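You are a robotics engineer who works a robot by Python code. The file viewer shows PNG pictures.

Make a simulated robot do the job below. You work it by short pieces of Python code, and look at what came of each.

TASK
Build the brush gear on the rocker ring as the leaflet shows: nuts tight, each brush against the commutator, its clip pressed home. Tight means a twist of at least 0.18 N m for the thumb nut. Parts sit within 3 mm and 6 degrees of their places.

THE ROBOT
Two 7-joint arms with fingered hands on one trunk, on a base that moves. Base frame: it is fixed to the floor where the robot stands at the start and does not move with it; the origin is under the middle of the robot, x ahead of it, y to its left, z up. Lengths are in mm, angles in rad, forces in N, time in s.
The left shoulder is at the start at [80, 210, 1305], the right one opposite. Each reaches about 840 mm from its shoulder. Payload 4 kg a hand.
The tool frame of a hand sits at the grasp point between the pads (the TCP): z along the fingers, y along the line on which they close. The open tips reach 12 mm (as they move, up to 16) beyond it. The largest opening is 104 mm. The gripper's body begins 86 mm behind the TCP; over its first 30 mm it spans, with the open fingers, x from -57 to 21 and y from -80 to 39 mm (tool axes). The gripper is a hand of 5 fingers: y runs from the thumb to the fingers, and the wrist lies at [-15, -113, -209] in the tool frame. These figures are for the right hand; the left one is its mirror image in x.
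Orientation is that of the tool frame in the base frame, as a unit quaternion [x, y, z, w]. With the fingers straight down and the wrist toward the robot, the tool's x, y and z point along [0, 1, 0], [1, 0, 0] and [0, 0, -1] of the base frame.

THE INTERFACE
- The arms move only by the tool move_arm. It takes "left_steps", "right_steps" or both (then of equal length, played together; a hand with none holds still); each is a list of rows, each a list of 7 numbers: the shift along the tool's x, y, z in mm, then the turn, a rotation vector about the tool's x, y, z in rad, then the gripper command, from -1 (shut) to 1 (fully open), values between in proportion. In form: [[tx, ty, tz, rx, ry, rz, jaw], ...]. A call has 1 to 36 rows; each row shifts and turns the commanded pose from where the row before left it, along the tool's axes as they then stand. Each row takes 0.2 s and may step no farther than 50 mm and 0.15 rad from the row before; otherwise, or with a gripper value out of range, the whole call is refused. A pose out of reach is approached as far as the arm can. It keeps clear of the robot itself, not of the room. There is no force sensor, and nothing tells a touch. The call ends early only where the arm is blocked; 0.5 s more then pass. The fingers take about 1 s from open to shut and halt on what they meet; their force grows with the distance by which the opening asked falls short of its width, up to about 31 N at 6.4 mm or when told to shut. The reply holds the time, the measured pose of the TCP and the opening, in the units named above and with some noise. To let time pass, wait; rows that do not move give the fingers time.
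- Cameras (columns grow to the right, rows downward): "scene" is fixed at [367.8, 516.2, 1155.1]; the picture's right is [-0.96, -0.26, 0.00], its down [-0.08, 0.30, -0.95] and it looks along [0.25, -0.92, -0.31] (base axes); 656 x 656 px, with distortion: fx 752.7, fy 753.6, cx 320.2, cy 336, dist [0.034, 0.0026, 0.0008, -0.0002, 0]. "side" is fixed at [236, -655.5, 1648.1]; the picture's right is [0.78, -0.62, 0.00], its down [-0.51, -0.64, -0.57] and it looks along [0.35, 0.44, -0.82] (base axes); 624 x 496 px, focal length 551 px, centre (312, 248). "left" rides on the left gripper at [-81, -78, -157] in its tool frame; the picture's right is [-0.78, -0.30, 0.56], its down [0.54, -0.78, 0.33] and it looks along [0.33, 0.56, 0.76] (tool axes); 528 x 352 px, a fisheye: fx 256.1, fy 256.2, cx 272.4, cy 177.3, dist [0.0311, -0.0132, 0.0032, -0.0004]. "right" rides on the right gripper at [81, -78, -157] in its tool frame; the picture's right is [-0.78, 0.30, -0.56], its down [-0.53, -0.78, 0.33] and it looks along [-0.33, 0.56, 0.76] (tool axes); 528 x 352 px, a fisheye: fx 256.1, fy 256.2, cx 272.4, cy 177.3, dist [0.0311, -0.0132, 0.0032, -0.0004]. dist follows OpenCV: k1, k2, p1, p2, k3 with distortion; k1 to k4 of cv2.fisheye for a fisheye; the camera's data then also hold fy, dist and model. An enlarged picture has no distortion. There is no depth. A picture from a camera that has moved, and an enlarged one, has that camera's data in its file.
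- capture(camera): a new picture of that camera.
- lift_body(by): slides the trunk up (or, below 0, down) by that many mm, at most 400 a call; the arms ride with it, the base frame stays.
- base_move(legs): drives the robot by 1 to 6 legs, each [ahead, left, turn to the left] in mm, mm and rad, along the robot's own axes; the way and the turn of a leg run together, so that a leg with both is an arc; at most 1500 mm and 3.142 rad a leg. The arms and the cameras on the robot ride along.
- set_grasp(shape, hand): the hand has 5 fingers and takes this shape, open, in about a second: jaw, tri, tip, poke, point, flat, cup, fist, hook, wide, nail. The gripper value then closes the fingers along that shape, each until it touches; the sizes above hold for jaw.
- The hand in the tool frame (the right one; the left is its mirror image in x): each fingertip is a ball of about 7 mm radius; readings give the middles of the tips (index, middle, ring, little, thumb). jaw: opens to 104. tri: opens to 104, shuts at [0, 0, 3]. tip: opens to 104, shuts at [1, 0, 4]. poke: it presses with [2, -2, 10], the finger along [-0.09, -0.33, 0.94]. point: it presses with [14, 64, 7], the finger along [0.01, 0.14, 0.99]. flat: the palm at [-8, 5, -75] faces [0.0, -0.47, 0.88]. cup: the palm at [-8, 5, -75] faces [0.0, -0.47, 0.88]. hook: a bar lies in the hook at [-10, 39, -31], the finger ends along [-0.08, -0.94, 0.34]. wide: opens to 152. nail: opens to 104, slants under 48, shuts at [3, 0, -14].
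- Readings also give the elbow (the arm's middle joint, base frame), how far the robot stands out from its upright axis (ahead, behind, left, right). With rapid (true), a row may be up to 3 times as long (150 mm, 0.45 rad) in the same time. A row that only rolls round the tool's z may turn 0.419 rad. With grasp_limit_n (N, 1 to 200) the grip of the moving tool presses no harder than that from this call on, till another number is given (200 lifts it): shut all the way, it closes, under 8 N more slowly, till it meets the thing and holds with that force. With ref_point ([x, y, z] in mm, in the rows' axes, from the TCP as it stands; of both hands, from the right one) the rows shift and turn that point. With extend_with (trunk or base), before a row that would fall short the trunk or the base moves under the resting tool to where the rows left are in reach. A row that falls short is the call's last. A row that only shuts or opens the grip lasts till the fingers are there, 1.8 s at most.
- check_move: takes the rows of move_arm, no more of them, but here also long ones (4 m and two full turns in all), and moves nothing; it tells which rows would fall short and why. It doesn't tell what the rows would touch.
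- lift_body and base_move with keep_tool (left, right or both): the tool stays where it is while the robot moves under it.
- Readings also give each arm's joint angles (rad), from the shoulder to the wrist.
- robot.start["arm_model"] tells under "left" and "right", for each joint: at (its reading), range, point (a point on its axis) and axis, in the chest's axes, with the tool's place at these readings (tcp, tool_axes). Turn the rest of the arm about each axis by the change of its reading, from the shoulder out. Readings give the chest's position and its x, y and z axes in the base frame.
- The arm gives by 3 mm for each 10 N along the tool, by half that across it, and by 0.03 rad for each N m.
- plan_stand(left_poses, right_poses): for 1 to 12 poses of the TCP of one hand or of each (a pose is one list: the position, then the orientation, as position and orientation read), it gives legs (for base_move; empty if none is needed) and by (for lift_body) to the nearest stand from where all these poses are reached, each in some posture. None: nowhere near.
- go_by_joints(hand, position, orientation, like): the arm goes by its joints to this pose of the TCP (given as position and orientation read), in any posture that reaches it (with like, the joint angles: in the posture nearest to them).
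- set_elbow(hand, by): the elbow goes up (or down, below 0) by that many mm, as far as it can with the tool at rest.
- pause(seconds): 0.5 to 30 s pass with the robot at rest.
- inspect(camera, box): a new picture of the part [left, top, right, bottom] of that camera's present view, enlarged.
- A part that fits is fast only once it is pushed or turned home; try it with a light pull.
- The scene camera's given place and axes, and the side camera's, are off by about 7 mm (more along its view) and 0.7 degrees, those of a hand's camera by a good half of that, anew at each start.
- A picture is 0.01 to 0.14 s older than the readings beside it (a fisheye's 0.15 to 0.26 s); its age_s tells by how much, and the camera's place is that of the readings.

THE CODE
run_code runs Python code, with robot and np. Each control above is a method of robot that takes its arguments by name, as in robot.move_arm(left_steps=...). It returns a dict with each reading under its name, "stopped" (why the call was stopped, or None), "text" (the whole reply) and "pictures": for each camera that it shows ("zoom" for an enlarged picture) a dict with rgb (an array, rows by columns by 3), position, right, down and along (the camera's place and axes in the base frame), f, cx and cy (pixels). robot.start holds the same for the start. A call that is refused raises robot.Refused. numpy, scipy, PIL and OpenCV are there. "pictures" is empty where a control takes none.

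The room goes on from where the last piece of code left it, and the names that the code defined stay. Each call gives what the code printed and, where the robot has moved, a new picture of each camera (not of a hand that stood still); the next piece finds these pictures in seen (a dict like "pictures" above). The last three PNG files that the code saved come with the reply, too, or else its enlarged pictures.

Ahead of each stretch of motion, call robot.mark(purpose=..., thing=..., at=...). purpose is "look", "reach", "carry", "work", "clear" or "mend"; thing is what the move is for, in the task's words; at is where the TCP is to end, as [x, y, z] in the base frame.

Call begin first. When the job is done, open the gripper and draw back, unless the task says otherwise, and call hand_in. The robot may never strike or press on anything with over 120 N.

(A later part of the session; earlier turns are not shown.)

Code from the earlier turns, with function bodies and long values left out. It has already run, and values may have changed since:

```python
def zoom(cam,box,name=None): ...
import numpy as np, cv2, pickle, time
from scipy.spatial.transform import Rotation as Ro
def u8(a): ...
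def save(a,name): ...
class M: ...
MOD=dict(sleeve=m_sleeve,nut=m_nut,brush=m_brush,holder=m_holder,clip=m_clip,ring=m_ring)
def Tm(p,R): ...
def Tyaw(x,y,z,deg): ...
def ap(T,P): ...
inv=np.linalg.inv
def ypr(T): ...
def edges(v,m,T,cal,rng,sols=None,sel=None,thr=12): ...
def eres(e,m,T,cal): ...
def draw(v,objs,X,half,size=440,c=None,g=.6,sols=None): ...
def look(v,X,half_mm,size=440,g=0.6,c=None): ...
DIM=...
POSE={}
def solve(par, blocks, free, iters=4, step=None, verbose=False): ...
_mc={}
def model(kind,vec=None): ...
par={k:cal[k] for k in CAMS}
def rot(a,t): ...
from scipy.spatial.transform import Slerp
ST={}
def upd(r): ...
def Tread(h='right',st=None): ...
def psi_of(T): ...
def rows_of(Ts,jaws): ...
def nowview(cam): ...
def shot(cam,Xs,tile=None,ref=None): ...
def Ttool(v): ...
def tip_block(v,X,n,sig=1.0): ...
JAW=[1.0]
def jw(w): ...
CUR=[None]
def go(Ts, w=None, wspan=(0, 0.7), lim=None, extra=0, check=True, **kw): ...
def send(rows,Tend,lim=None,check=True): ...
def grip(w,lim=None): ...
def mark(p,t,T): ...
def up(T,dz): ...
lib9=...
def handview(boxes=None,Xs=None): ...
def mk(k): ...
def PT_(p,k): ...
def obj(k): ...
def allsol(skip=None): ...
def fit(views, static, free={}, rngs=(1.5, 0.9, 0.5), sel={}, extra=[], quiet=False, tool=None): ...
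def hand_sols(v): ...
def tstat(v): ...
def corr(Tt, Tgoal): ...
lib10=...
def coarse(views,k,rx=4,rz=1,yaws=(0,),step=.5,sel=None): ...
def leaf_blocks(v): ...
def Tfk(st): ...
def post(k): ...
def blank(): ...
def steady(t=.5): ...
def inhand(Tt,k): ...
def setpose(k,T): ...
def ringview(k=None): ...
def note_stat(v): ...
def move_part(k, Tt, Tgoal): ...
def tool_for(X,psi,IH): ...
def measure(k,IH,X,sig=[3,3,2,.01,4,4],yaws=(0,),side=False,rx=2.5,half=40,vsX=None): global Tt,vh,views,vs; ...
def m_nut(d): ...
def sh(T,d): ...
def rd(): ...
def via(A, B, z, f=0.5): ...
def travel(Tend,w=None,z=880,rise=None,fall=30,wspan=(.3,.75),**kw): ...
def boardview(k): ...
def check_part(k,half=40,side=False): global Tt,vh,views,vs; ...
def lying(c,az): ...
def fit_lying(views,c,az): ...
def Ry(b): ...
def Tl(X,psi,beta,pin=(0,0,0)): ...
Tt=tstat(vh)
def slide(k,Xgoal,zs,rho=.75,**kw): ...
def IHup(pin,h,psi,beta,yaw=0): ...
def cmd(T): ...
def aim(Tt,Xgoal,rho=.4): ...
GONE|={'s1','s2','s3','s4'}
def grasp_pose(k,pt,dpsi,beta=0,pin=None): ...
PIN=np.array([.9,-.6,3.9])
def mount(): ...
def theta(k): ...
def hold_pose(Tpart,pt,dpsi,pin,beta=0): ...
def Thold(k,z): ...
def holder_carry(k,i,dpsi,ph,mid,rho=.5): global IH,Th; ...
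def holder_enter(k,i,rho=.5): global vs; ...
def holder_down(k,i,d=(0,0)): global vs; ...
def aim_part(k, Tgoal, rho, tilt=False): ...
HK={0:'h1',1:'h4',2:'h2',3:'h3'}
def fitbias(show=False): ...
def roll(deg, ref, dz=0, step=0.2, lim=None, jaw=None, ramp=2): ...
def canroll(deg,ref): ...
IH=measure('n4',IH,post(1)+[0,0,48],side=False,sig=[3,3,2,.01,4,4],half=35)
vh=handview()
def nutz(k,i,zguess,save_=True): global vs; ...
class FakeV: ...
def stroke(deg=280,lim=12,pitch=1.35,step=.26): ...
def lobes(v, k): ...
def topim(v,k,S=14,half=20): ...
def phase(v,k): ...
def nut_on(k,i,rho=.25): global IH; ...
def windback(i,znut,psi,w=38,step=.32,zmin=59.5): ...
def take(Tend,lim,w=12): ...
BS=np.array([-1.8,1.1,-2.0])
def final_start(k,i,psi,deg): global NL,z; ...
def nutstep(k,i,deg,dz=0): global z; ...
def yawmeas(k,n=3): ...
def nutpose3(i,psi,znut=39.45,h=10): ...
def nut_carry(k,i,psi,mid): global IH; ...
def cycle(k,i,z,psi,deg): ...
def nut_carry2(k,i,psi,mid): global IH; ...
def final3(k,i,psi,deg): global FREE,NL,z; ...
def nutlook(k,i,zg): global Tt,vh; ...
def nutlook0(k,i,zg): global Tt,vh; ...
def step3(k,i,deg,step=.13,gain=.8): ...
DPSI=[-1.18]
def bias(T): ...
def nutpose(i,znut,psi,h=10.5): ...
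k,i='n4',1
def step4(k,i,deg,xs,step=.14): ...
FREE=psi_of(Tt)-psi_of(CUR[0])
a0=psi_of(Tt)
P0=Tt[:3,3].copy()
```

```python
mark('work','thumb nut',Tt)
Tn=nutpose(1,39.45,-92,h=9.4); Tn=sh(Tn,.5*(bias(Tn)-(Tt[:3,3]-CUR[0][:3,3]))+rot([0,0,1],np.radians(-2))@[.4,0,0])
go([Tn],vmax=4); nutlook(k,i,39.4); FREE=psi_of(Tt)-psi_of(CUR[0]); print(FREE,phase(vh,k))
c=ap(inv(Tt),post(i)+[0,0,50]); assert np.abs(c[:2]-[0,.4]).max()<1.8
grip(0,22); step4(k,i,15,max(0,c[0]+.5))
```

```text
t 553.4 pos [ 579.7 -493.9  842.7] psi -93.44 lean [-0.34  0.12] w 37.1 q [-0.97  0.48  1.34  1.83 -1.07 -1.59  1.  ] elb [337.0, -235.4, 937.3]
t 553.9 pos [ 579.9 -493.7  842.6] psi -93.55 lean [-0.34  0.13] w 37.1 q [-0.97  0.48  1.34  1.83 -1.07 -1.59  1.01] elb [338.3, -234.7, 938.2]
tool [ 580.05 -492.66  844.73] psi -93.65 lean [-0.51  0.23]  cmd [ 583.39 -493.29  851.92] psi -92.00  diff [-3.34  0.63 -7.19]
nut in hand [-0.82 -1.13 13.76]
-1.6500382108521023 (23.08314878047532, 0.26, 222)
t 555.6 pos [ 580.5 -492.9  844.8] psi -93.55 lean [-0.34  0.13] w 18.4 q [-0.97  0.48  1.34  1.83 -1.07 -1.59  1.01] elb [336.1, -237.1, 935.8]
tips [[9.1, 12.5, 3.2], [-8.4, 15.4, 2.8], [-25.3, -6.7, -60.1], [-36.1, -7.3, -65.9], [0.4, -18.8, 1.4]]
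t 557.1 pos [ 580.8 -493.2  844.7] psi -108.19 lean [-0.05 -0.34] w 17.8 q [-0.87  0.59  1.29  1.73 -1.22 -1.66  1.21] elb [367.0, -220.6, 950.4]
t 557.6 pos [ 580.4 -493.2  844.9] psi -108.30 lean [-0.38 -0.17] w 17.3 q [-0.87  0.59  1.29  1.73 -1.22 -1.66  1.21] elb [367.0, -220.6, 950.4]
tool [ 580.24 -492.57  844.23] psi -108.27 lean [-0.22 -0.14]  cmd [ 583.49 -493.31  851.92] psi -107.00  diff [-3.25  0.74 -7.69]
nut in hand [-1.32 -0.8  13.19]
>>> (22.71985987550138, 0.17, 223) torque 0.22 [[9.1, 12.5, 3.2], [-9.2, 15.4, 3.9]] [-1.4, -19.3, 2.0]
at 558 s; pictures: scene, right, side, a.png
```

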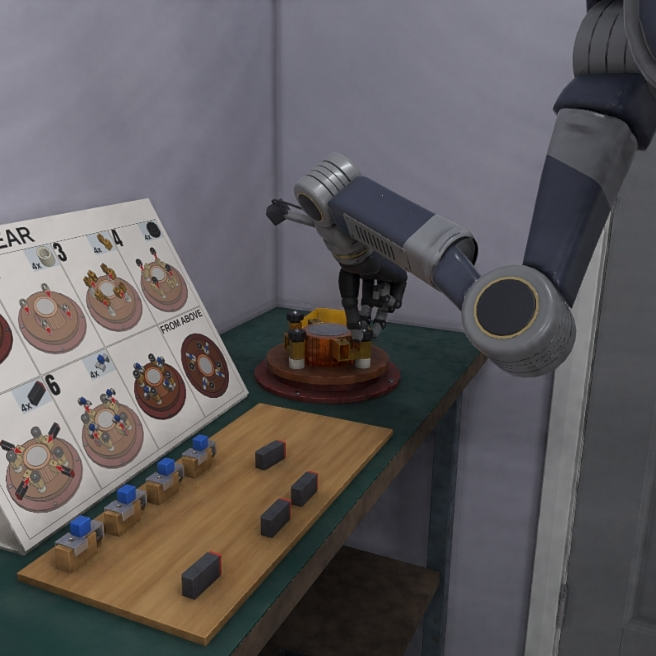

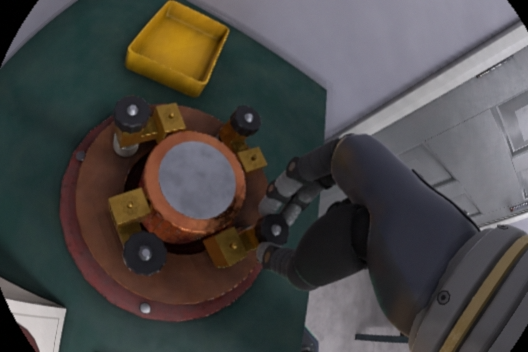

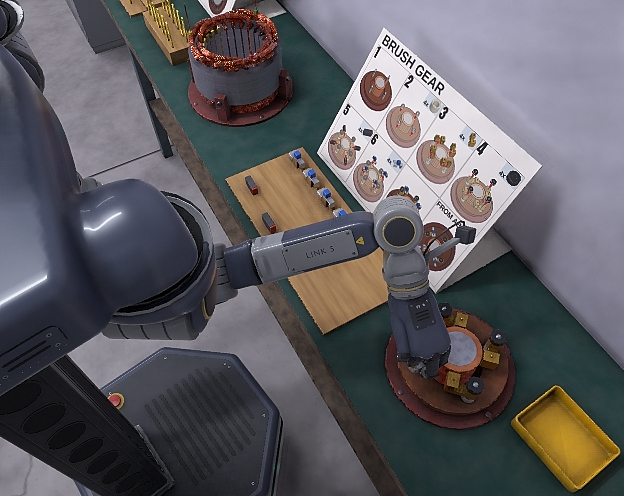

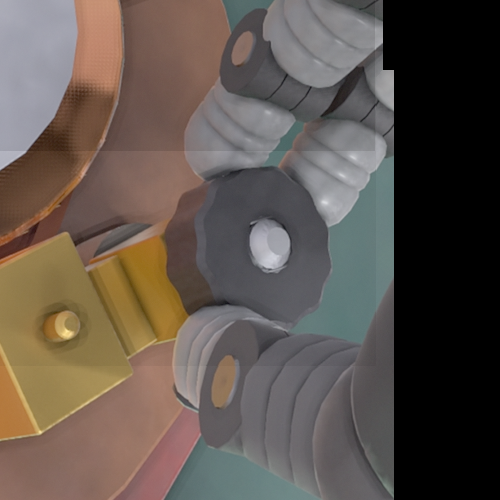

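```python
grip(0,200); step4(k,i,10,0.)
```

```text
t 558.3 pos [ 579.9 -491.4  845. ] psi -108.19 lean [-0.24 -0.08] w 15.3 q [-0.87  0.59  1.29  1.73 -1.22 -1.66  1.21] elb [367.0, -220.6, 950.4]
tips [[11.1, 12.2, 3.3], [-15.1, 11.3, 2.4], [-25.3, -3.8, -65.6], [-37.1, -6.0, -70.8], [-2.6, -16.9, 2.6]]
t 559.4 pos [ 581.1 -494.6  843.4] psi -117.66 lean [ 0.2  -0.17] w 16.6 q [-0.8   0.67  1.29  1.67 -1.3  -1.69  1.33] elb [387.4, -212.9, 968.3]
t 559.9 pos [ 581.  -492.1  843.7] psi -118.02 lean [0.25 0.06] w 15.7 q [-0.8   0.67  1.29  1.66 -1.3  -1.7   1.33] elb [387.4, -212.9, 968.3]
tool [ 581.08 -492.98  844.31] psi -118.02 lean [0.16 0.18]  cmd [ 583.56 -493.34  851.92] psi -117.00  diff [-2.48  0.36 -7.62]
nut in hand [-2.41 -0.43 13.27]
>>> (18.382868341555536, 0.3, 101) torque 0.36 [[7.2, 14.6, 3.8], [-15.0, 11.2, 1.7]] [-3.4, -17.2, 2.0]
at 560 s; pictures: scene, right, side, a.png
```

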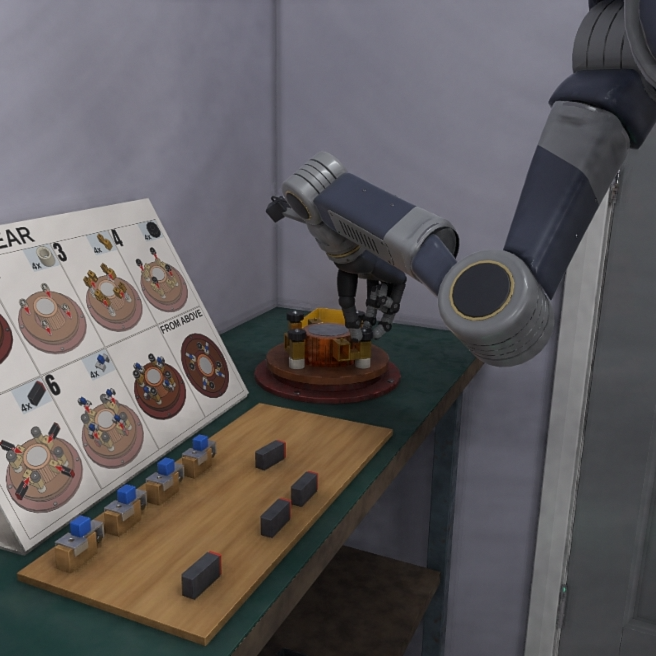

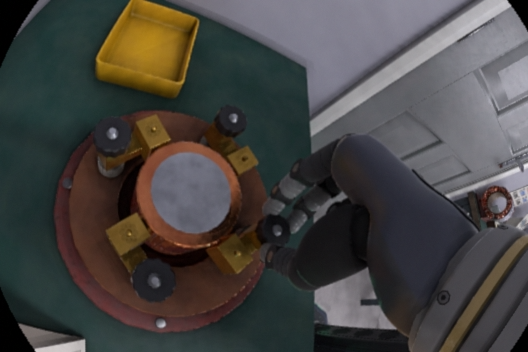

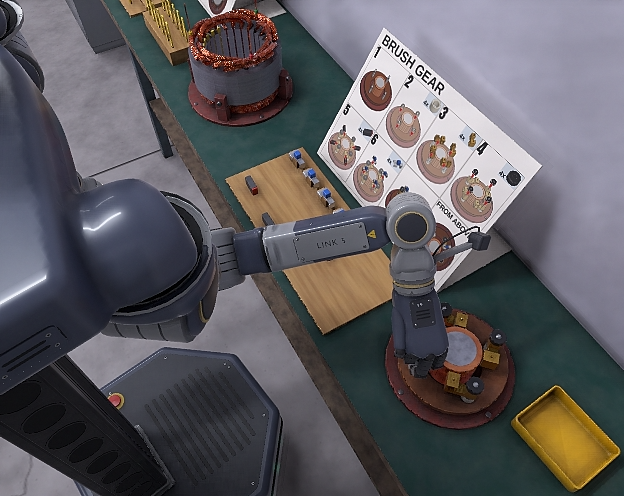

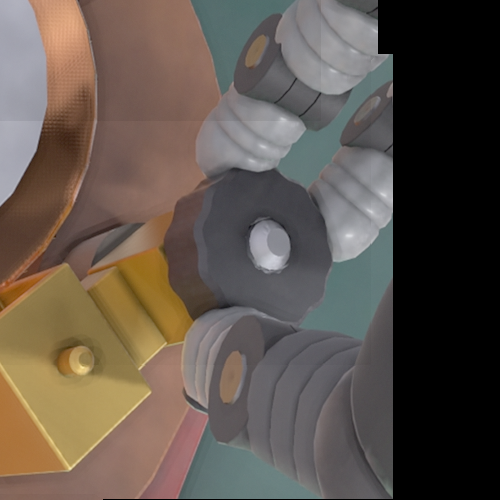

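```python
a0=psi_of(Tt); P0=Tt[:3,3].copy()
mark('clear','thumb nut',Tt)
grip(36); steady(.5); nutlook0(k,i,39.4); print(psi_of(Tt)-a0, Tt[:3,3]-P0, phase(vh,k),'torque',np.radians(a0-psi_of(Tt))/.03)
print([phase(vh,j) for j in ('n1','n2','n3')])
for j,ii in (('n1',0),('n4',1),('n3',2),('n2',3)): par[j][:]=[*(post(ii)+[0,0,39.35]),0,0,0]
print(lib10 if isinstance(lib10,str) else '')
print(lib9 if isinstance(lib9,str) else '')
```

```text
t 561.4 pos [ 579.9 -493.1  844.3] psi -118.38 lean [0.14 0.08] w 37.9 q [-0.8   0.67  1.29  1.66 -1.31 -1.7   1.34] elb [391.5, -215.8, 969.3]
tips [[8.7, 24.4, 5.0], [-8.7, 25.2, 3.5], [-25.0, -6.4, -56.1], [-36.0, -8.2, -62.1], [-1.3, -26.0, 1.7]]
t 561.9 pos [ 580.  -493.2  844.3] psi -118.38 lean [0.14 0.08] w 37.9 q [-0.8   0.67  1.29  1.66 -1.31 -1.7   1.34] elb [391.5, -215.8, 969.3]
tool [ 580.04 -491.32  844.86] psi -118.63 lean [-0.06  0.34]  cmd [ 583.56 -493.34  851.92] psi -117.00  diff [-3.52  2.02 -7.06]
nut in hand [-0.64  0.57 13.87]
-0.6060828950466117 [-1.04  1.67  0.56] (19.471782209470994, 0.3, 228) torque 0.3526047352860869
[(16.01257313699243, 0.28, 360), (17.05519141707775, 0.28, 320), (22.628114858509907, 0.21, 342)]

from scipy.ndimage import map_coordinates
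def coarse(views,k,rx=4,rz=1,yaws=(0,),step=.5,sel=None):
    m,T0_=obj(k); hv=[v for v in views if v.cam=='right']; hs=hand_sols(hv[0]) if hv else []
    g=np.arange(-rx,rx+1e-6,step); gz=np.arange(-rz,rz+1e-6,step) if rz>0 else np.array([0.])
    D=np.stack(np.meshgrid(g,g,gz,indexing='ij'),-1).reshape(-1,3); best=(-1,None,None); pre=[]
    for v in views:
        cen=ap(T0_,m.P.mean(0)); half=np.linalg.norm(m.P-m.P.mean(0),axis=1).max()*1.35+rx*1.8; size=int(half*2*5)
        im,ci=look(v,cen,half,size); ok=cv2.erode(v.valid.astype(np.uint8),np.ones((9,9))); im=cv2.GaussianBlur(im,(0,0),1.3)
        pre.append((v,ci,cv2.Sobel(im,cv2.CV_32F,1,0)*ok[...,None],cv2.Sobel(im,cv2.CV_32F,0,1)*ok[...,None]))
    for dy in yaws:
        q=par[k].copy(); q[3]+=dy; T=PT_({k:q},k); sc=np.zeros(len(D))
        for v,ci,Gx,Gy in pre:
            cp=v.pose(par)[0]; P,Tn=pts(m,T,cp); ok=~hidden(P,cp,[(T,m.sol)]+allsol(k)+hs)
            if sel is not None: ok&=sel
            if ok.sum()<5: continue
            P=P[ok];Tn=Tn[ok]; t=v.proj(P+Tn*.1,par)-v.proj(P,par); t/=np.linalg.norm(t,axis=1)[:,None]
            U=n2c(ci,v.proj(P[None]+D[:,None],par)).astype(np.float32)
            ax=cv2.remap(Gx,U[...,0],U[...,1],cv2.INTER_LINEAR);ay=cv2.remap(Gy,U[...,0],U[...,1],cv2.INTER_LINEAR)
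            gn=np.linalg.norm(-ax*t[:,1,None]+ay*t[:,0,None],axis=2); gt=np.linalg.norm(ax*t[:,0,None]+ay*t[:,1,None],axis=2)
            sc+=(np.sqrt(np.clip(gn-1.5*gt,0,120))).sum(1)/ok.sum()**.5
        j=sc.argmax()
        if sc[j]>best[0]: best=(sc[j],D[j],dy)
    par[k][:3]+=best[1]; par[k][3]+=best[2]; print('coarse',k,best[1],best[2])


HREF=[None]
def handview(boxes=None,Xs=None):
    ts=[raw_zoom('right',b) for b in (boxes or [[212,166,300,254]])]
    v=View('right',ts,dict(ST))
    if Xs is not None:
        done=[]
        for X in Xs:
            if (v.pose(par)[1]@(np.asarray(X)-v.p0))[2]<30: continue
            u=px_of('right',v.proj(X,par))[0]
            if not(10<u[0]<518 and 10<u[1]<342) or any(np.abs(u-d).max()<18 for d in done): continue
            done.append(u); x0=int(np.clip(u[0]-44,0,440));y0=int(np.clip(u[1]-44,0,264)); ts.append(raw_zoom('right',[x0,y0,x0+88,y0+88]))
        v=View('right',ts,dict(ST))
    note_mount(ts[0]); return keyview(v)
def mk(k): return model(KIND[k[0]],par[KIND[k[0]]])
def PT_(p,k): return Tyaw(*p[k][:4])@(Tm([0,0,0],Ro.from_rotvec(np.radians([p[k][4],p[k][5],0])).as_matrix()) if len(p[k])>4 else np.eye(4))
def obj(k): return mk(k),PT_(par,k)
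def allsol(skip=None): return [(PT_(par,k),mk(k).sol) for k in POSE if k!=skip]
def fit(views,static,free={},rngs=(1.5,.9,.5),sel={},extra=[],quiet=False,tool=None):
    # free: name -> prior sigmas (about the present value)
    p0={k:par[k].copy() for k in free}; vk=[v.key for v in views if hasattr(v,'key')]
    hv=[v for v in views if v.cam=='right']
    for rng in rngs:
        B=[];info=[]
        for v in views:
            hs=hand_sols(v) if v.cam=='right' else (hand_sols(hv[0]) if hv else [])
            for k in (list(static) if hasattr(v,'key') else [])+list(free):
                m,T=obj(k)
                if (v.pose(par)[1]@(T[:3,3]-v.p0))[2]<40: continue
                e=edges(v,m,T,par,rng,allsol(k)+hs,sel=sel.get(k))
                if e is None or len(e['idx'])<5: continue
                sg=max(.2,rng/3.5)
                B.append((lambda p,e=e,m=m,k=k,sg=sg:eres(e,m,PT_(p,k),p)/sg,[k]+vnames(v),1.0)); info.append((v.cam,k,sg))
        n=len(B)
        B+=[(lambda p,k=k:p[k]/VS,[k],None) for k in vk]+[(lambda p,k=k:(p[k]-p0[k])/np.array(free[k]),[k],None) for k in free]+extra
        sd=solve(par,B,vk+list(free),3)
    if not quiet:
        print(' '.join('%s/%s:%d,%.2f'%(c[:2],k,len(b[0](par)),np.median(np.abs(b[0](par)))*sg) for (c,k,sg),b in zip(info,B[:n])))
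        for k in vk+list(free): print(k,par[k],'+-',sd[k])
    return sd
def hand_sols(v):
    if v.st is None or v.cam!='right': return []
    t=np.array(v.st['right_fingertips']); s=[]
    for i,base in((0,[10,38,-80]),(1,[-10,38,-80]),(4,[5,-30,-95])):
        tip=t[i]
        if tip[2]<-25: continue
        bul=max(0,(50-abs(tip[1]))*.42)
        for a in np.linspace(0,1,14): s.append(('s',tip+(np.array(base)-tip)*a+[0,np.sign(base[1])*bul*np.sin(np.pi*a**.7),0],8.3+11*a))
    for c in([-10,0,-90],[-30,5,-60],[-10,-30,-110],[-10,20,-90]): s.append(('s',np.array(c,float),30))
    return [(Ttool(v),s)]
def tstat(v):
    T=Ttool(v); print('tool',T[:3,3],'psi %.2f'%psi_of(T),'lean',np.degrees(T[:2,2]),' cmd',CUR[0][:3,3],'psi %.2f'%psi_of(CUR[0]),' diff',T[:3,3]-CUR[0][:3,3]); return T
at 562 s; pictures: scene, right, side, 1808_zoom.png, 1809_zoom.png, 1810_zoom.png
```

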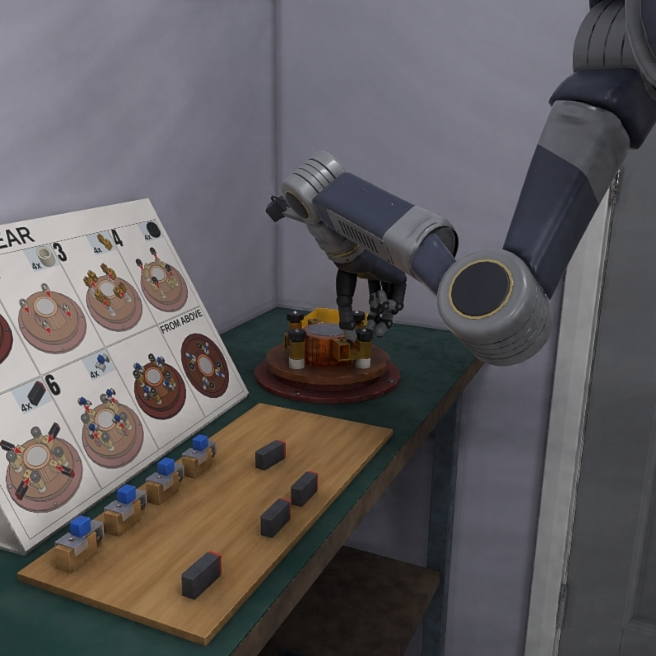

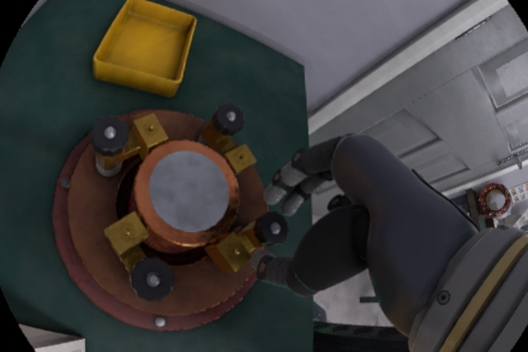

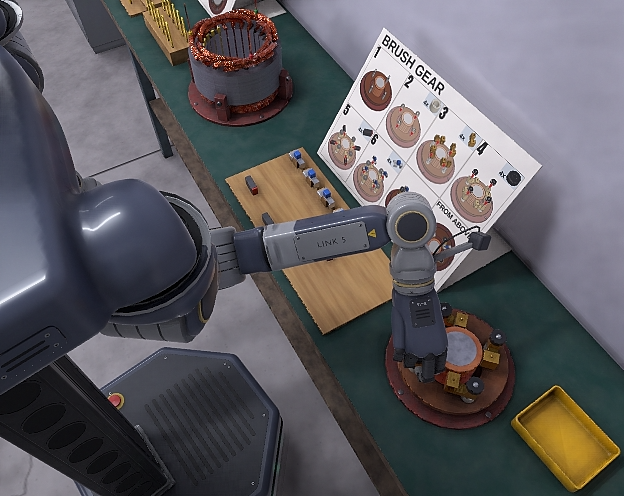

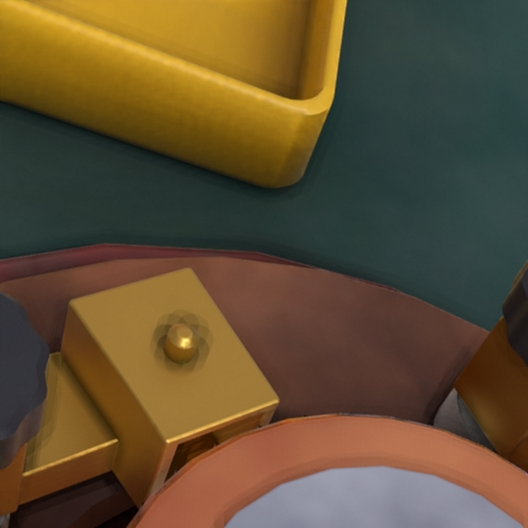

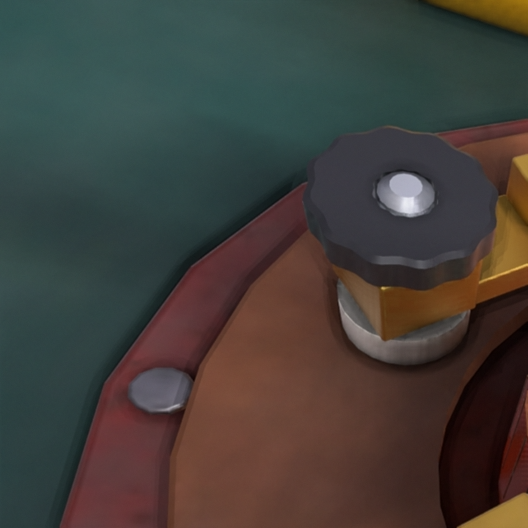

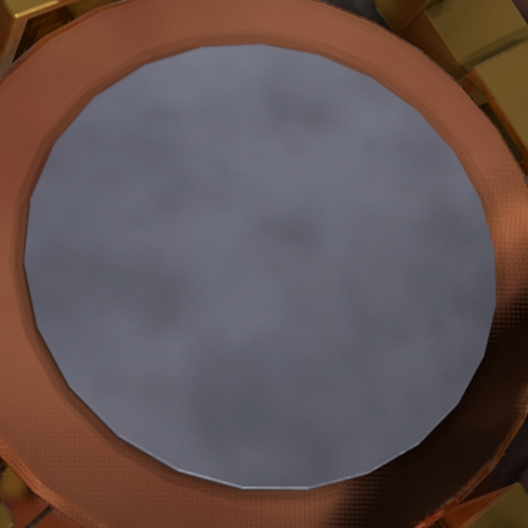

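```python
HN={j:par[j].copy() for j in HK.values()}
def boxc(i,z=12.5): return ap(PT_(par,HK[i]),[-4.04,-31.94,z])
vs=shot('scene',[boxc(i) for i in range(4)]+[post(i)+[0,0,25] for i in range(4)]); vd=shot('side',[boxc(i) for i in range(4)])
vh=handview(Xs=[boxc(i,20) for i in range(4)]+[post(i)+[0,0,25] for i in range(4)]+[ap(Tyaw(*par['r']),[85*np.cos(a),85*np.sin(a),0]) for a in np.arange(6)*np.pi/3]+[ap(Tyaw(*par['r']),[0,0,39])])
st=[j for j in POSE if j[0] not in 'h']
fit([vh],list(POSE),{},rngs=(2.5,1.2,.6),quiet=True)
fit([vh,vs,vd],st,{j:[.5,.5,.3,2,1,1] for j in HN},rngs=(1.,.6,.4))
for i in range(4): j=HK[i]; print(i,j,par[j]-HN[j],'box',np.round((inv(PT_(HN,j))@PT_(par,j)@[8,-31.94,12.5,1])[:3],2))
al=[obj(j) for j in POSE]
save(np.vstack([np.hstack([draw(v,al,boxc(i),30,380) for i in range(4)]) for v in (vh,vs,vd)]),'a.png')
```

```text
ri/s1:42,0.12 ri/s2:18,0.20 ri/s4:6,0.25 ri/n1:71,0.15 ri/n2:76,0.13 ri/n3:83,0.10 ri/n4:79,0.10 ri/r:280,0.09 ri/s3:16,0.14 ri/h1:68,0.09 ri/h4:88,0.09 ri/h2:61,0.06 ri/h3:73,0.07 sc/h1:63,0.10 sc/h4:96,0.13 sc/h2:25,0.13 sc/h3:49,0.11 si/h1:47,0.10 si/h2:89,0.04 si/h3:87,0.09
v107 [-0.55  0.37  0.65  2.85  1.2  -1.67] +- [0.02 0.02 0.05 0.48 0.49 0.25]
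h1 [ 668.4  -460.23  805.58   34.74    0.36    1.47] +- [0.06 0.07 0.06 0.1  0.18 0.16]
h4 [ 579.22 -491.32  805.47  124.47   -0.     -0.14] +- [0.05 0.06 0.06 0.1  0.12 0.14]
h2 [ 610.16 -580.95  805.32 -146.25   -0.3    -0.06] +- [0.06 0.05 0.07 0.12 0.13 0.17]
h3 [ 700.08 -549.92  805.41  -55.51   -0.08   -0.5 ] +- [0.05 0.06 0.06 0.11 0.12 0.15]
0 h1 [-0.37 -0.08 -0.01 -1.07  0.36  1.47] box [  7.37 -32.01  12.08]
1 h4 [ 0.03  0.11 -0.12 -1.34 -0.   -0.14] box [  7.29 -32.21  12.4 ]
2 h2 [-0.3   0.06 -0.27 -2.06 -0.3  -0.06] box [  7.05 -32.37  12.4 ]
3 h3 [ 0.04 -0.18 -0.18 -1.32 -0.08 -0.5 ] box [  7.33 -32.17  12.44]
at 562 s; pictures: a.png
```

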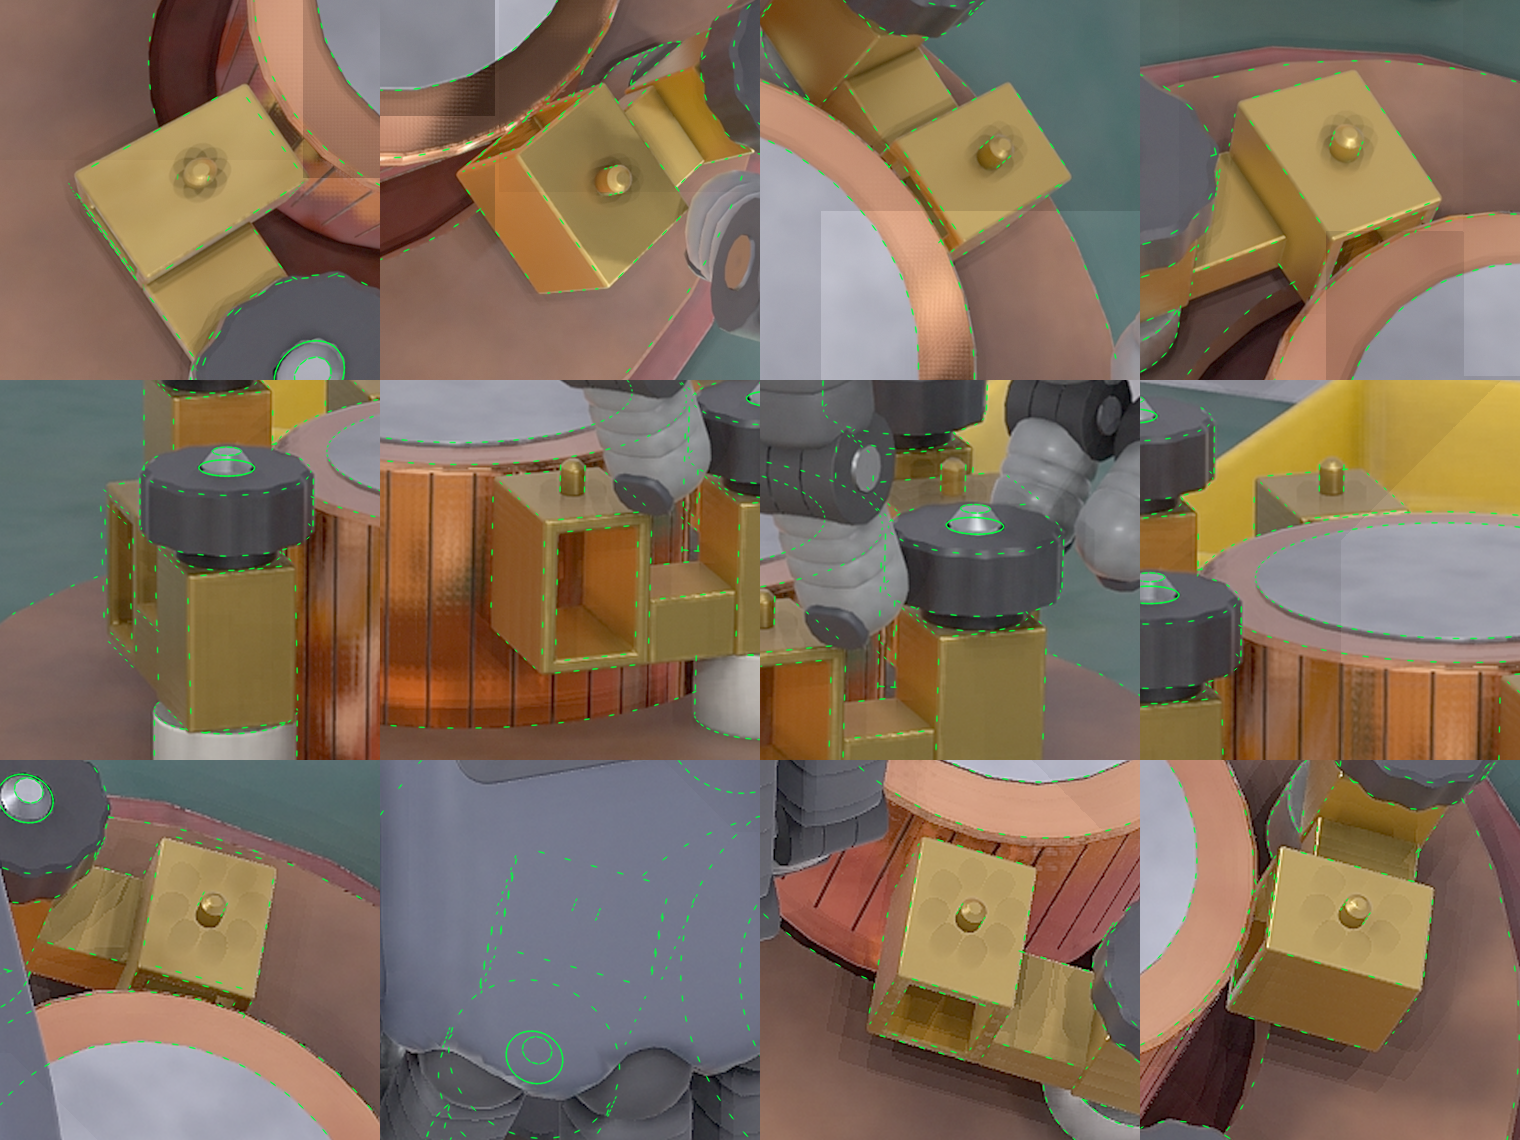

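```python
PB=np.array([19.67-6.5,0,12.])
def Tb(i,s,dy=0,dz=0): return PT_(par,HK[i])@Tm([7.82-s+19.67,-31.94+dy,12.54-9.75+dz],np.eye(3))
def reach(Ts):
    P=[CUR[0]]
    for T in Ts:
        A=P[-1]; n=int(np.ceil(max(np.linalg.norm(T[:3,3]-A[:3,3])/150,np.linalg.norm(Ro.from_matrix(A[:3,:3].T@T[:3,:3]).as_rotvec())/.8,1)))
        sl=Slerp([0,1],Ro.from_matrix([A[:3,:3],T[:3,:3]]))
        P+=[Tm(A[:3,3]+(T[:3,3]-A[:3,3])*f,sl(f).as_matrix()) for f in np.arange(1,n+1)/n]
    t=robot.check_move(right_steps=rows_of(P,[JAW[0]]*len(P)))['text']; return t.split('right fingertips')[0].strip()[:400]
mid=Tl([640,-400,900],-10,0)
for i in range(4):
    T=cmd(hold_pose(Tb(i,-10),PB,90,PIN)); T2=cmd(hold_pose(Tb(i,20),PB,90,PIN))
    print(i,np.round(T[:3,3]),round(psi_of(T)),reach([up(CUR[0],50),mid,up(T,70),T,T2]))
for kk in ('b1','b2','b3','b4'):
    T=cmd(grasp_pose(kk,PB,90)); print(kk,np.round(T[:3,3]),round(psi_of(T)),reach([up(CUR[0],50),mid,up(T,60),T]))
LPs=np.array([par['L%d'%n] for n in range(70)]); cL=LPs.mean(0); nL=np.linalg.svd(LPs-cL)[2][2]; print(cL,nL)
vfull=nowview('side')
pp=seen['side']
for u in ((437,292),(543,167)):
    d=np.array(pp['along'])+np.array(pp['right'])*(u[0]-pp['cx'])/pp['f']+np.array(pp['down'])*(u[1]-pp['cy'])/pp['f']; o=np.array(pp['position'])
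    print(o+d*((cL-o)@nL)/(d@nL))
zoom('scene',[240,425,310,485],'a.png')
```

```text
0 [ 732. -454.  830.] 125 every row is in reach
1 [ 578. -433.  832.] -146 every row is in reach
2 [ 556. -586.  832.] -56 every row is in reach
3 [ 710. -609.  832.] 34 every row is in reach
b1 [592.  -1. 791.] -12 every row is in reach
b2 [ 566. -104.  791.] -9 every row is in reach
b3 [ 557. -166.  791.] -9 every row is in reach
b4 [ 615. -226.  791.] -20 every row is in reach
[ 830.64 -209.03  907.01] [ 0.86 -0.11 -0.5 ]
[ 728.11 -404.75  774.83]
[ 871.98 -423.95 1025.82]
at 562 s; pictures: scene, side, a.png
```

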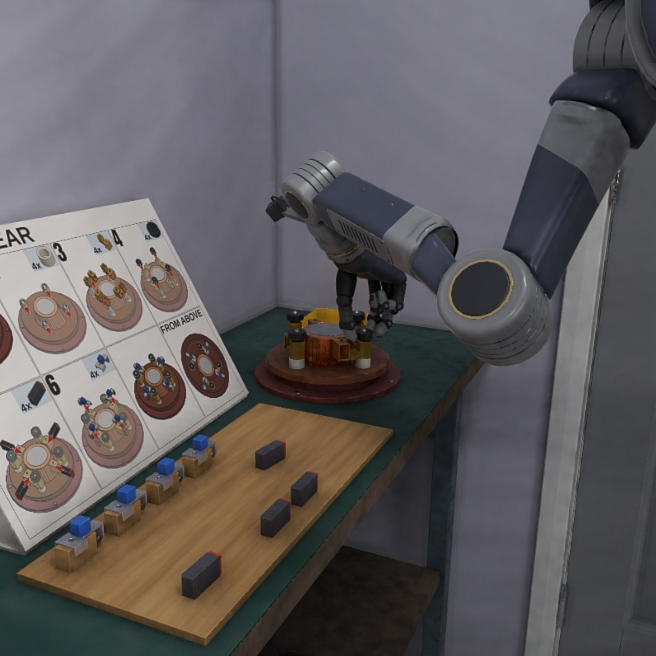

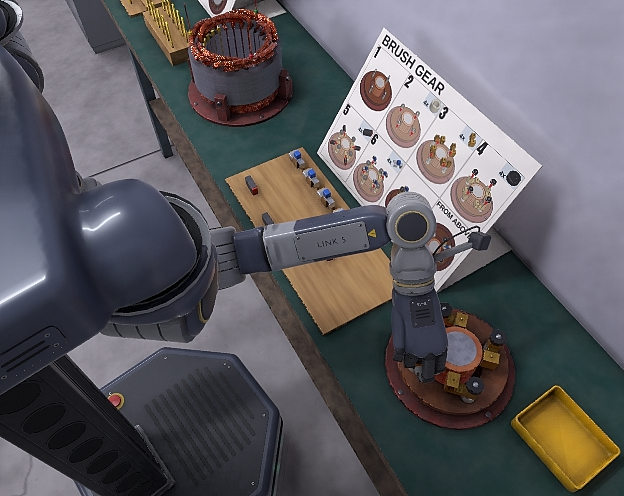

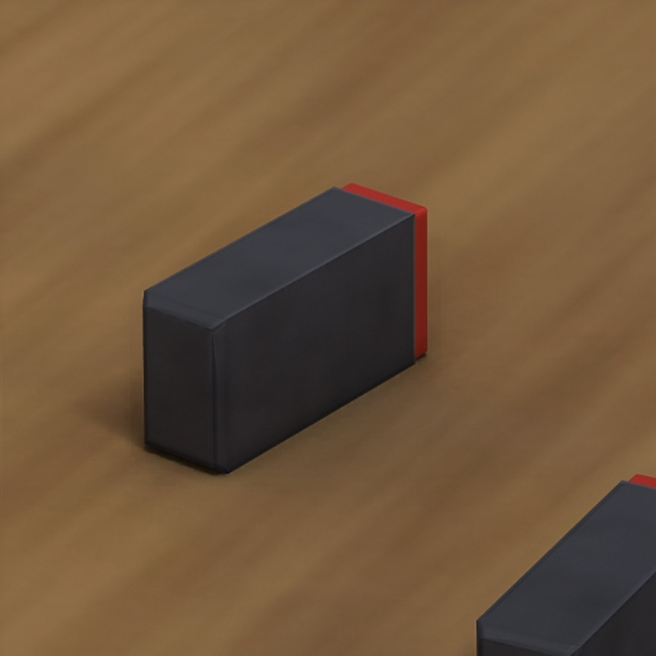

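```python
PB=np.array([19.67-7.5,0,12.])
BS[:]=[-2.9,-0.7,-7.3]; DPSI[0]=-1.6
def yc(T):  # add the known yaw lag, about the pinch point
    X=ap(T,PIN); R=rot([0,0,1],np.radians(-DPSI[0]))@T[:3,:3]; return Tm(X-R@PIN,R)
def cm(T): return cmd(yc(T))
k='b4'; Tg=grasp_pose(k,PB,90)
mark('reach','brush',Tg)
go([up(CUR[0],42),cm(Tl([600,-350,872],-65,0,PIN)),cm(up(Tg,62)),cm(up(Tg,32))],vmax=38,blend=25)
upd(robot.set_grasp(shape='tip',hand='right')); JAW[0]=1.
check_part(k)
```

```text
t 566.3 pos [ 615.8 -224.7  817.2] psi -19.54 lean [-0.16  0.03] w 37.8 q [-1.58  0.13  1.06  1.85 -0.58 -1.46  0.77] elb [261.6, -324.3, 907.5]
ri/b2:65,0.16 ri/b3:65,0.22 ri/c1:97,0.08 ri/c2:104,0.05 ri/c3:112,0.10 ri/c4:103,0.06 ri/b4:63,0.06 sc/b4:63,0.12
v108 [-1.08  0.15  0.57 -0.03 -2.92 -0.76] +- [0.06 0.04 0.09 0.55 1.21 0.23]
b4 [ 621.34 -211.07  767.8  -109.74] +- [0.05 0.08 0.06 0.17]
tool [ 615.6  -224.01  817.27] psi -19.55 lean [-0.03 -0.08]  cmd [ 613.88 -224.63  822.96] psi -18.04  diff [ 1.72  0.62 -5.69]
   read-cmd [ 1.92 -0.07 -5.86] [ 0.03  0.16 -1.49]
moved [-0.03  0.33  0.04 -0.09]
at 567 s; pictures: scene, right, side, a.png
```

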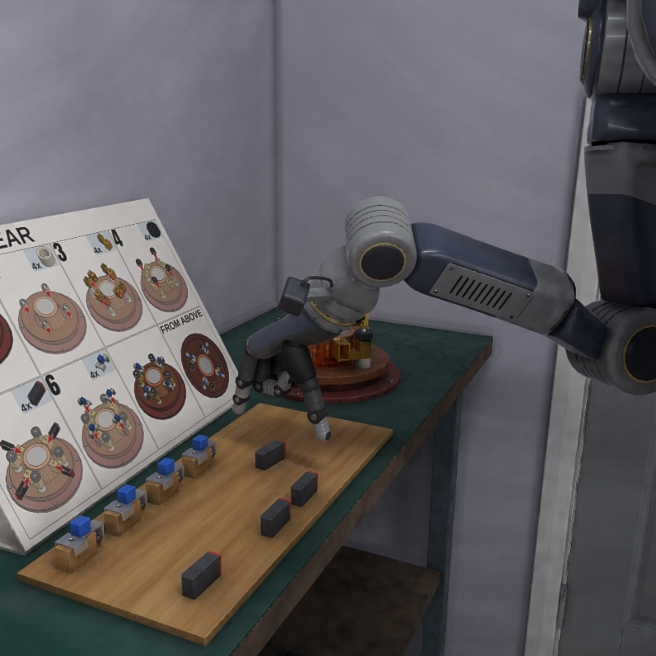

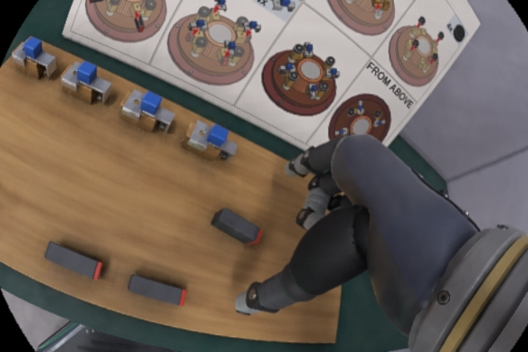

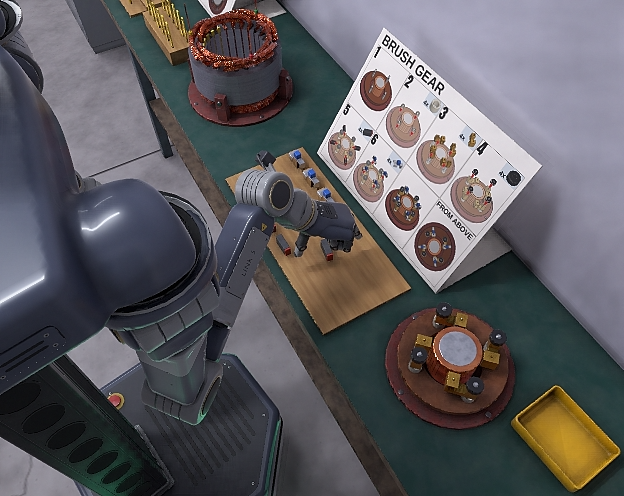

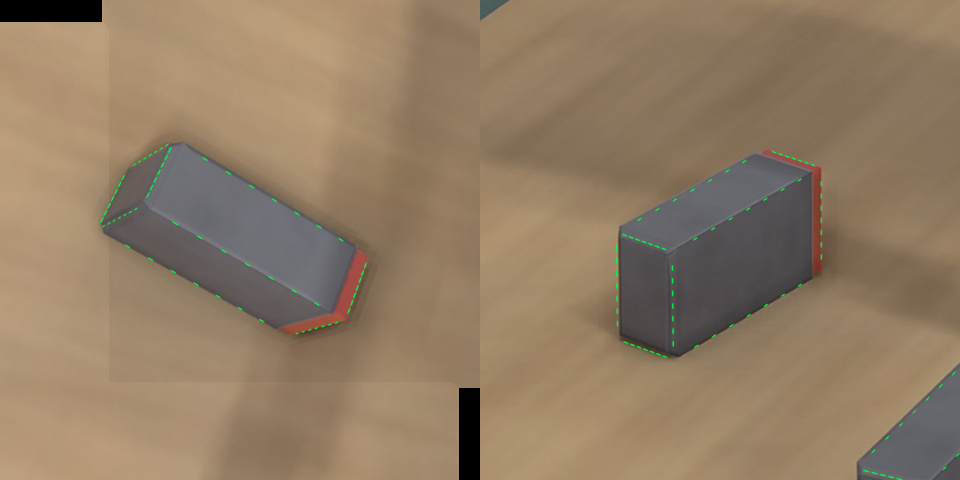

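```python
def m_brush(d):
    m=M(); l=d['L']/2; w=d['w']/2; h=d['h']; x0=-l+d['cl']; x1=l-d['rl']; c=d['cd']; r=d['rd']
    m.box((x0,x1),(-w,w),(0,h),edges=False); m.box((-l,x0+.3),(-w+c,w-c),(c,h-c),edges=False); m.box((x1-.3,l),(-w+r,w-r),(r,h-r),edges=False)
    m.cur='long'
    for y in(-w,w):
        for z_ in(0,h): m.line((x0,y,z_),(x1,y,z_),11)
    m.cur='back'; m.poly([(x1,-w,0),(x1,w,0),(x1,w,h),(x1,-w,h)],5)
    m.cur='red'; m.poly([(l,-w+r,r),(l,w-r,r),(l,w-r,h-r),(l,-w+r,h-r)],5)
    m.cur='nose'; m.poly([(-l,-w+c,c),(-l,w-c,c),(-l,w-c,h-c),(-l,-w+c,h-c)],6)
    return m.done()
MOD['brush']=m_brush; DIM['brush']=dict(L=39.5,w=11.88,h=19.5,cl=2.,cd=.9,rl=3.,rd=.4); par['brush']=np.array(list(DIM['brush'].values())); _mc.clear()
BK=['b1','b2','b3','b4']
vs=shot('scene',[par[j][:3]+[0,0,10] for j in BK]); vd=shot('side',[par['b1'][:3]+[0,0,10],par['b2'][:3]+[0,0,10]])
views=[vh,vs]
for rng in(.9,.6,.4,.4):
    B=[]
    for v in views:
        for j in BK:
            if v is vh and j=='b1': continue
            m,T=obj(j); e=edges(v,m,T,par,rng,allsol(j)+hand_sols(vh))
            if e is None: continue
            B.append((lambda p,e=e,j=j:eres(e,model('brush',p['brush']),PT_(p,j),p)/.15,[j,'brush'],1.))
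    p0={j:par[j].copy() for j in BK}; b0=np.array(list(DIM['brush'].values()))
    B+=[(lambda p,j=j:(p[j]-np.r_[p0[j][:2],767.8,p0[j][3]])/[1,1,.05,1],[j],None) for j in BK]+[(lambda p:(p['brush']-b0)/[.5,.3,.3,.2,.4,.5,.3],['brush'],None)]
    sd=solve(par,B,BK+['brush'],3)
print(par['brush'],sd['brush']); print([par[j] for j in BK])
save(np.vstack([np.hstack([draw(v,[obj(j)],par[j][:3]+[0,0,10],25,600) for v,j in((vh,'b4'),(vs,'b4'))]),np.hstack([u8(look(v,par[j][:3]+[0,0,10],25,600,g=.45)[0]) for v,j in((vh,'b4'),(vs,'b1'))])]),'a.png')
```

```text
[39.68 12.46 19.85  2.    0.94  2.81  0.28] [0.05 0.02 0.03 0.2  0.02 0.06 0.04]
[array([ 602.91,   14.  ,  767.8 , -101.87]), array([573.09, -88.31, 767.75, -99.14]), array([ 563.13, -149.44,  767.76,  -99.22]), array([ 621.51, -211.09,  767.75, -109.73])]
at 567 s; pictures: a.png
```

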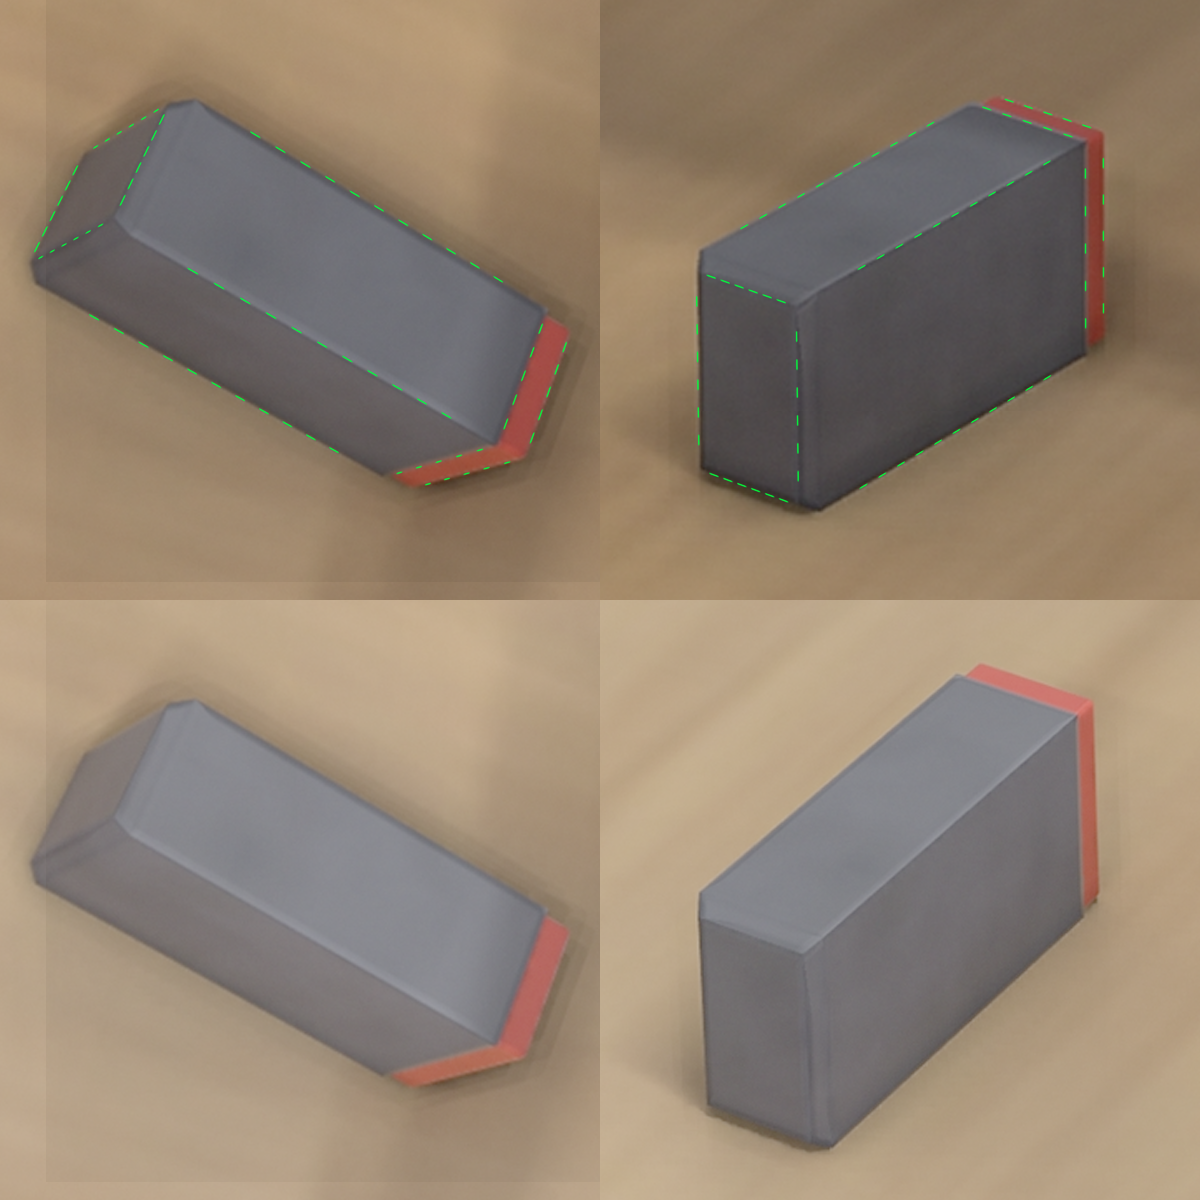

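```python
DIM['brush']=dict(zip(DIM['brush'],par['brush']))
BL=19.84; PB=np.array([BL-7.5,0,12.])
def Tb(i,s,dy=0,dz=0): return PT_(par,HK[i])@Tm([7.82-s+BL,-31.94+dy,12.54-9.93+dz],np.eye(3))
def brel(k,i):
    R=inv(Tb(i,0))@PT_(par,k); n=ap(R,[-BL,0,9.93])-[-BL,0,9.93]; e=ypr(R)
    print('nose: depth %.2f  y %.2f  z %.2f | yaw %.2f pitch %.2f roll %.2f'%(-n[0],n[1],n[2],e[0],e[1],e[2])); return n,e
def bmeasure(k,i,IH,rx=2.5,yaws=(0,),sig=[2,2,2,3,3,3],extra_views=('scene','side')):
    global vh,vs,views,Tt
    X=ap(Tb(i,0),[-BL+6,0,10]); R_=Tyaw(*par['r'])
    Xs=[boxc(i,20),ap(Tread()@IH,[-10,0,10])]+[boxc(j,20) for j in range(4)]+[post(j)+[0,0,40] for j in range(4)]+[ap(R_,[85*np.cos(a),85*np.sin(a),0]) for a in np.arange(6)*np.pi/3]+[ap(R_,[0,0,39])]
    vh=handview(Xs=Xs); views=[vh]+[shot(c,[X]) for c in extra_views]
    st=[j for j in POSE if j!=k]
    fit([vh],st,{},rngs=(2.5,1.2,.6),quiet=True); Tt=Ttool(vh)
    setpose(k,Tt@IH); coarse(views,k,rx,1.5,yaws)
    fit(views,st,{k:sig},rngs=(1,.6,.4)); Tt=tstat(vh); IH2=inhand(Tt,k); print('in hand',IH2[:3,3],ypr(IH2)); brel(k,i)
    al=[obj(j) for j in POSE]
    save(np.hstack([draw(v,al,X,32,1400//len(views) if len(views)>2 else 600) for v in views]),'a.png'); return IH2
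def brush_pick(k,rho=.3):
    global Tg,IH
    Tg=grasp_pose(k,PB,90)
    T=aim(Tt,Tg[:3,3],rho); T[:3,:3]=rot([0,0,1],np.radians(psi_of(Tg)-psi_of(Tt)))@T[:3,:3]
    go([T],w=26,wspan=(0,.6),vmax=8,acc=4); rd()
    grip(0,10); assert 6<ST['right_width']<15
    GONE.add(k); IH=inv(Tg)@PT_(par,k)
def brush_carry(k,i,mid,**kw):
    global IH
    Th=Tb(i,-7)@inv(IH)
    mark('carry','brush',Tb(i,16)@inv(IH))
    go([up(CUR[0],85)]+[cm(m) for m in mid]+[cm(up(Tb(i,-14)@inv(IH),62)),cm(Tb(i,-14,0,1)@inv(IH)),cm(Th)],vmax=36,blend=22); steady(); rd()
    par[k]=np.zeros(6); IH=bmeasure(k,i,IH,rx=3,yaws=(-3,0,3),**kw)
brush_pick('b4')
brush_carry('b4',2,[Tl([565,-420,895],-35,0,PIN)])
```

```text
t 568.9 pos [ 616.7 -222.7  783.9] psi -19.54 lean [-0.16  0.03] w 30.4 q [-1.6   0.07  1.04  1.77 -0.55 -1.38  0.87] elb [259.0, -347.0, 903.9]
   read-cmd [ 2.18  1.83 -6.57] [ 0.03  0.16 -1.32]
t 570.4 pos [ 618.7 -222.6  784.6] psi -19.54 lean [-0.09 -0.07] w 8.8 q [-1.6   0.07  1.04  1.77 -0.55 -1.38  0.87] elb [259.1, -349.6, 905.1]
tips [[0.8, 10.4, 4.2], [-8.8, -3.6, -53.8], [-25.5, -7.1, -62.0], [-35.7, -8.4, -66.9], [0.1, -13.8, 3.1]]
t 574.3 pos [ 553.  -584.3  826.5] psi -56.17 lean [-0.18  0.19] w 9.9 q [-0.88 -0.14  1.4   1.97 -0.16 -1.38  0.48] elb [232.5, -379.2, 908.6]
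t 574.9 pos [ 552.9 -584.1  826.6] psi -56.17 lean [-0.14  0.08] w 9.9 q [-0.88 -0.14  1.4   1.97 -0.16 -1.38  0.48] elb [232.5, -379.2, 908.6]
   read-cmd [-6.41  0.03 -4.74] [-0.14 -0.08 -1.53]
coarse b4 [-1.   0.  -1.5] 3
ri/s1:11,0.25 ri/s4:42,0.13 ri/n1:80,0.15 ri/n2:75,0.11 ri/n3:81,0.09 ri/n4:77,0.14 ri/h1:62,0.15 ri/h2:84,0.09 ri/h3:61,0.09 ri/h4:71,0.05 ri/r:272,0.06 ri/s3:17,0.10 ri/b4:68,0.08 sc/b4:55,0.06
v109 [-1.16  0.23  1.82  1.8   2.17  0.03] +- [0.02 0.03 0.06 0.46 0.43 0.24]
b4 [ 561.74 -575.3   809.03 -142.94   -1.91   -0.99] +- [0.07 0.09 0.05 0.24 0.26 0.19]
tool [ 552.63 -583.32  826.46] psi -56.11 lean [-0.38  0.2 ]  cmd [ 559.31 -584.13  831.34] psi -54.65  diff [-6.68  0.81 -4.89]
in hand [12.1  -1.47 17.39] [176.82   0.81 178.48]
nose: depth -9.31  y -0.56  z 0.56 | yaw 3.31 pitch -0.95 roll -1.61
at 575 s; pictures: scene, right, side, a.png
```

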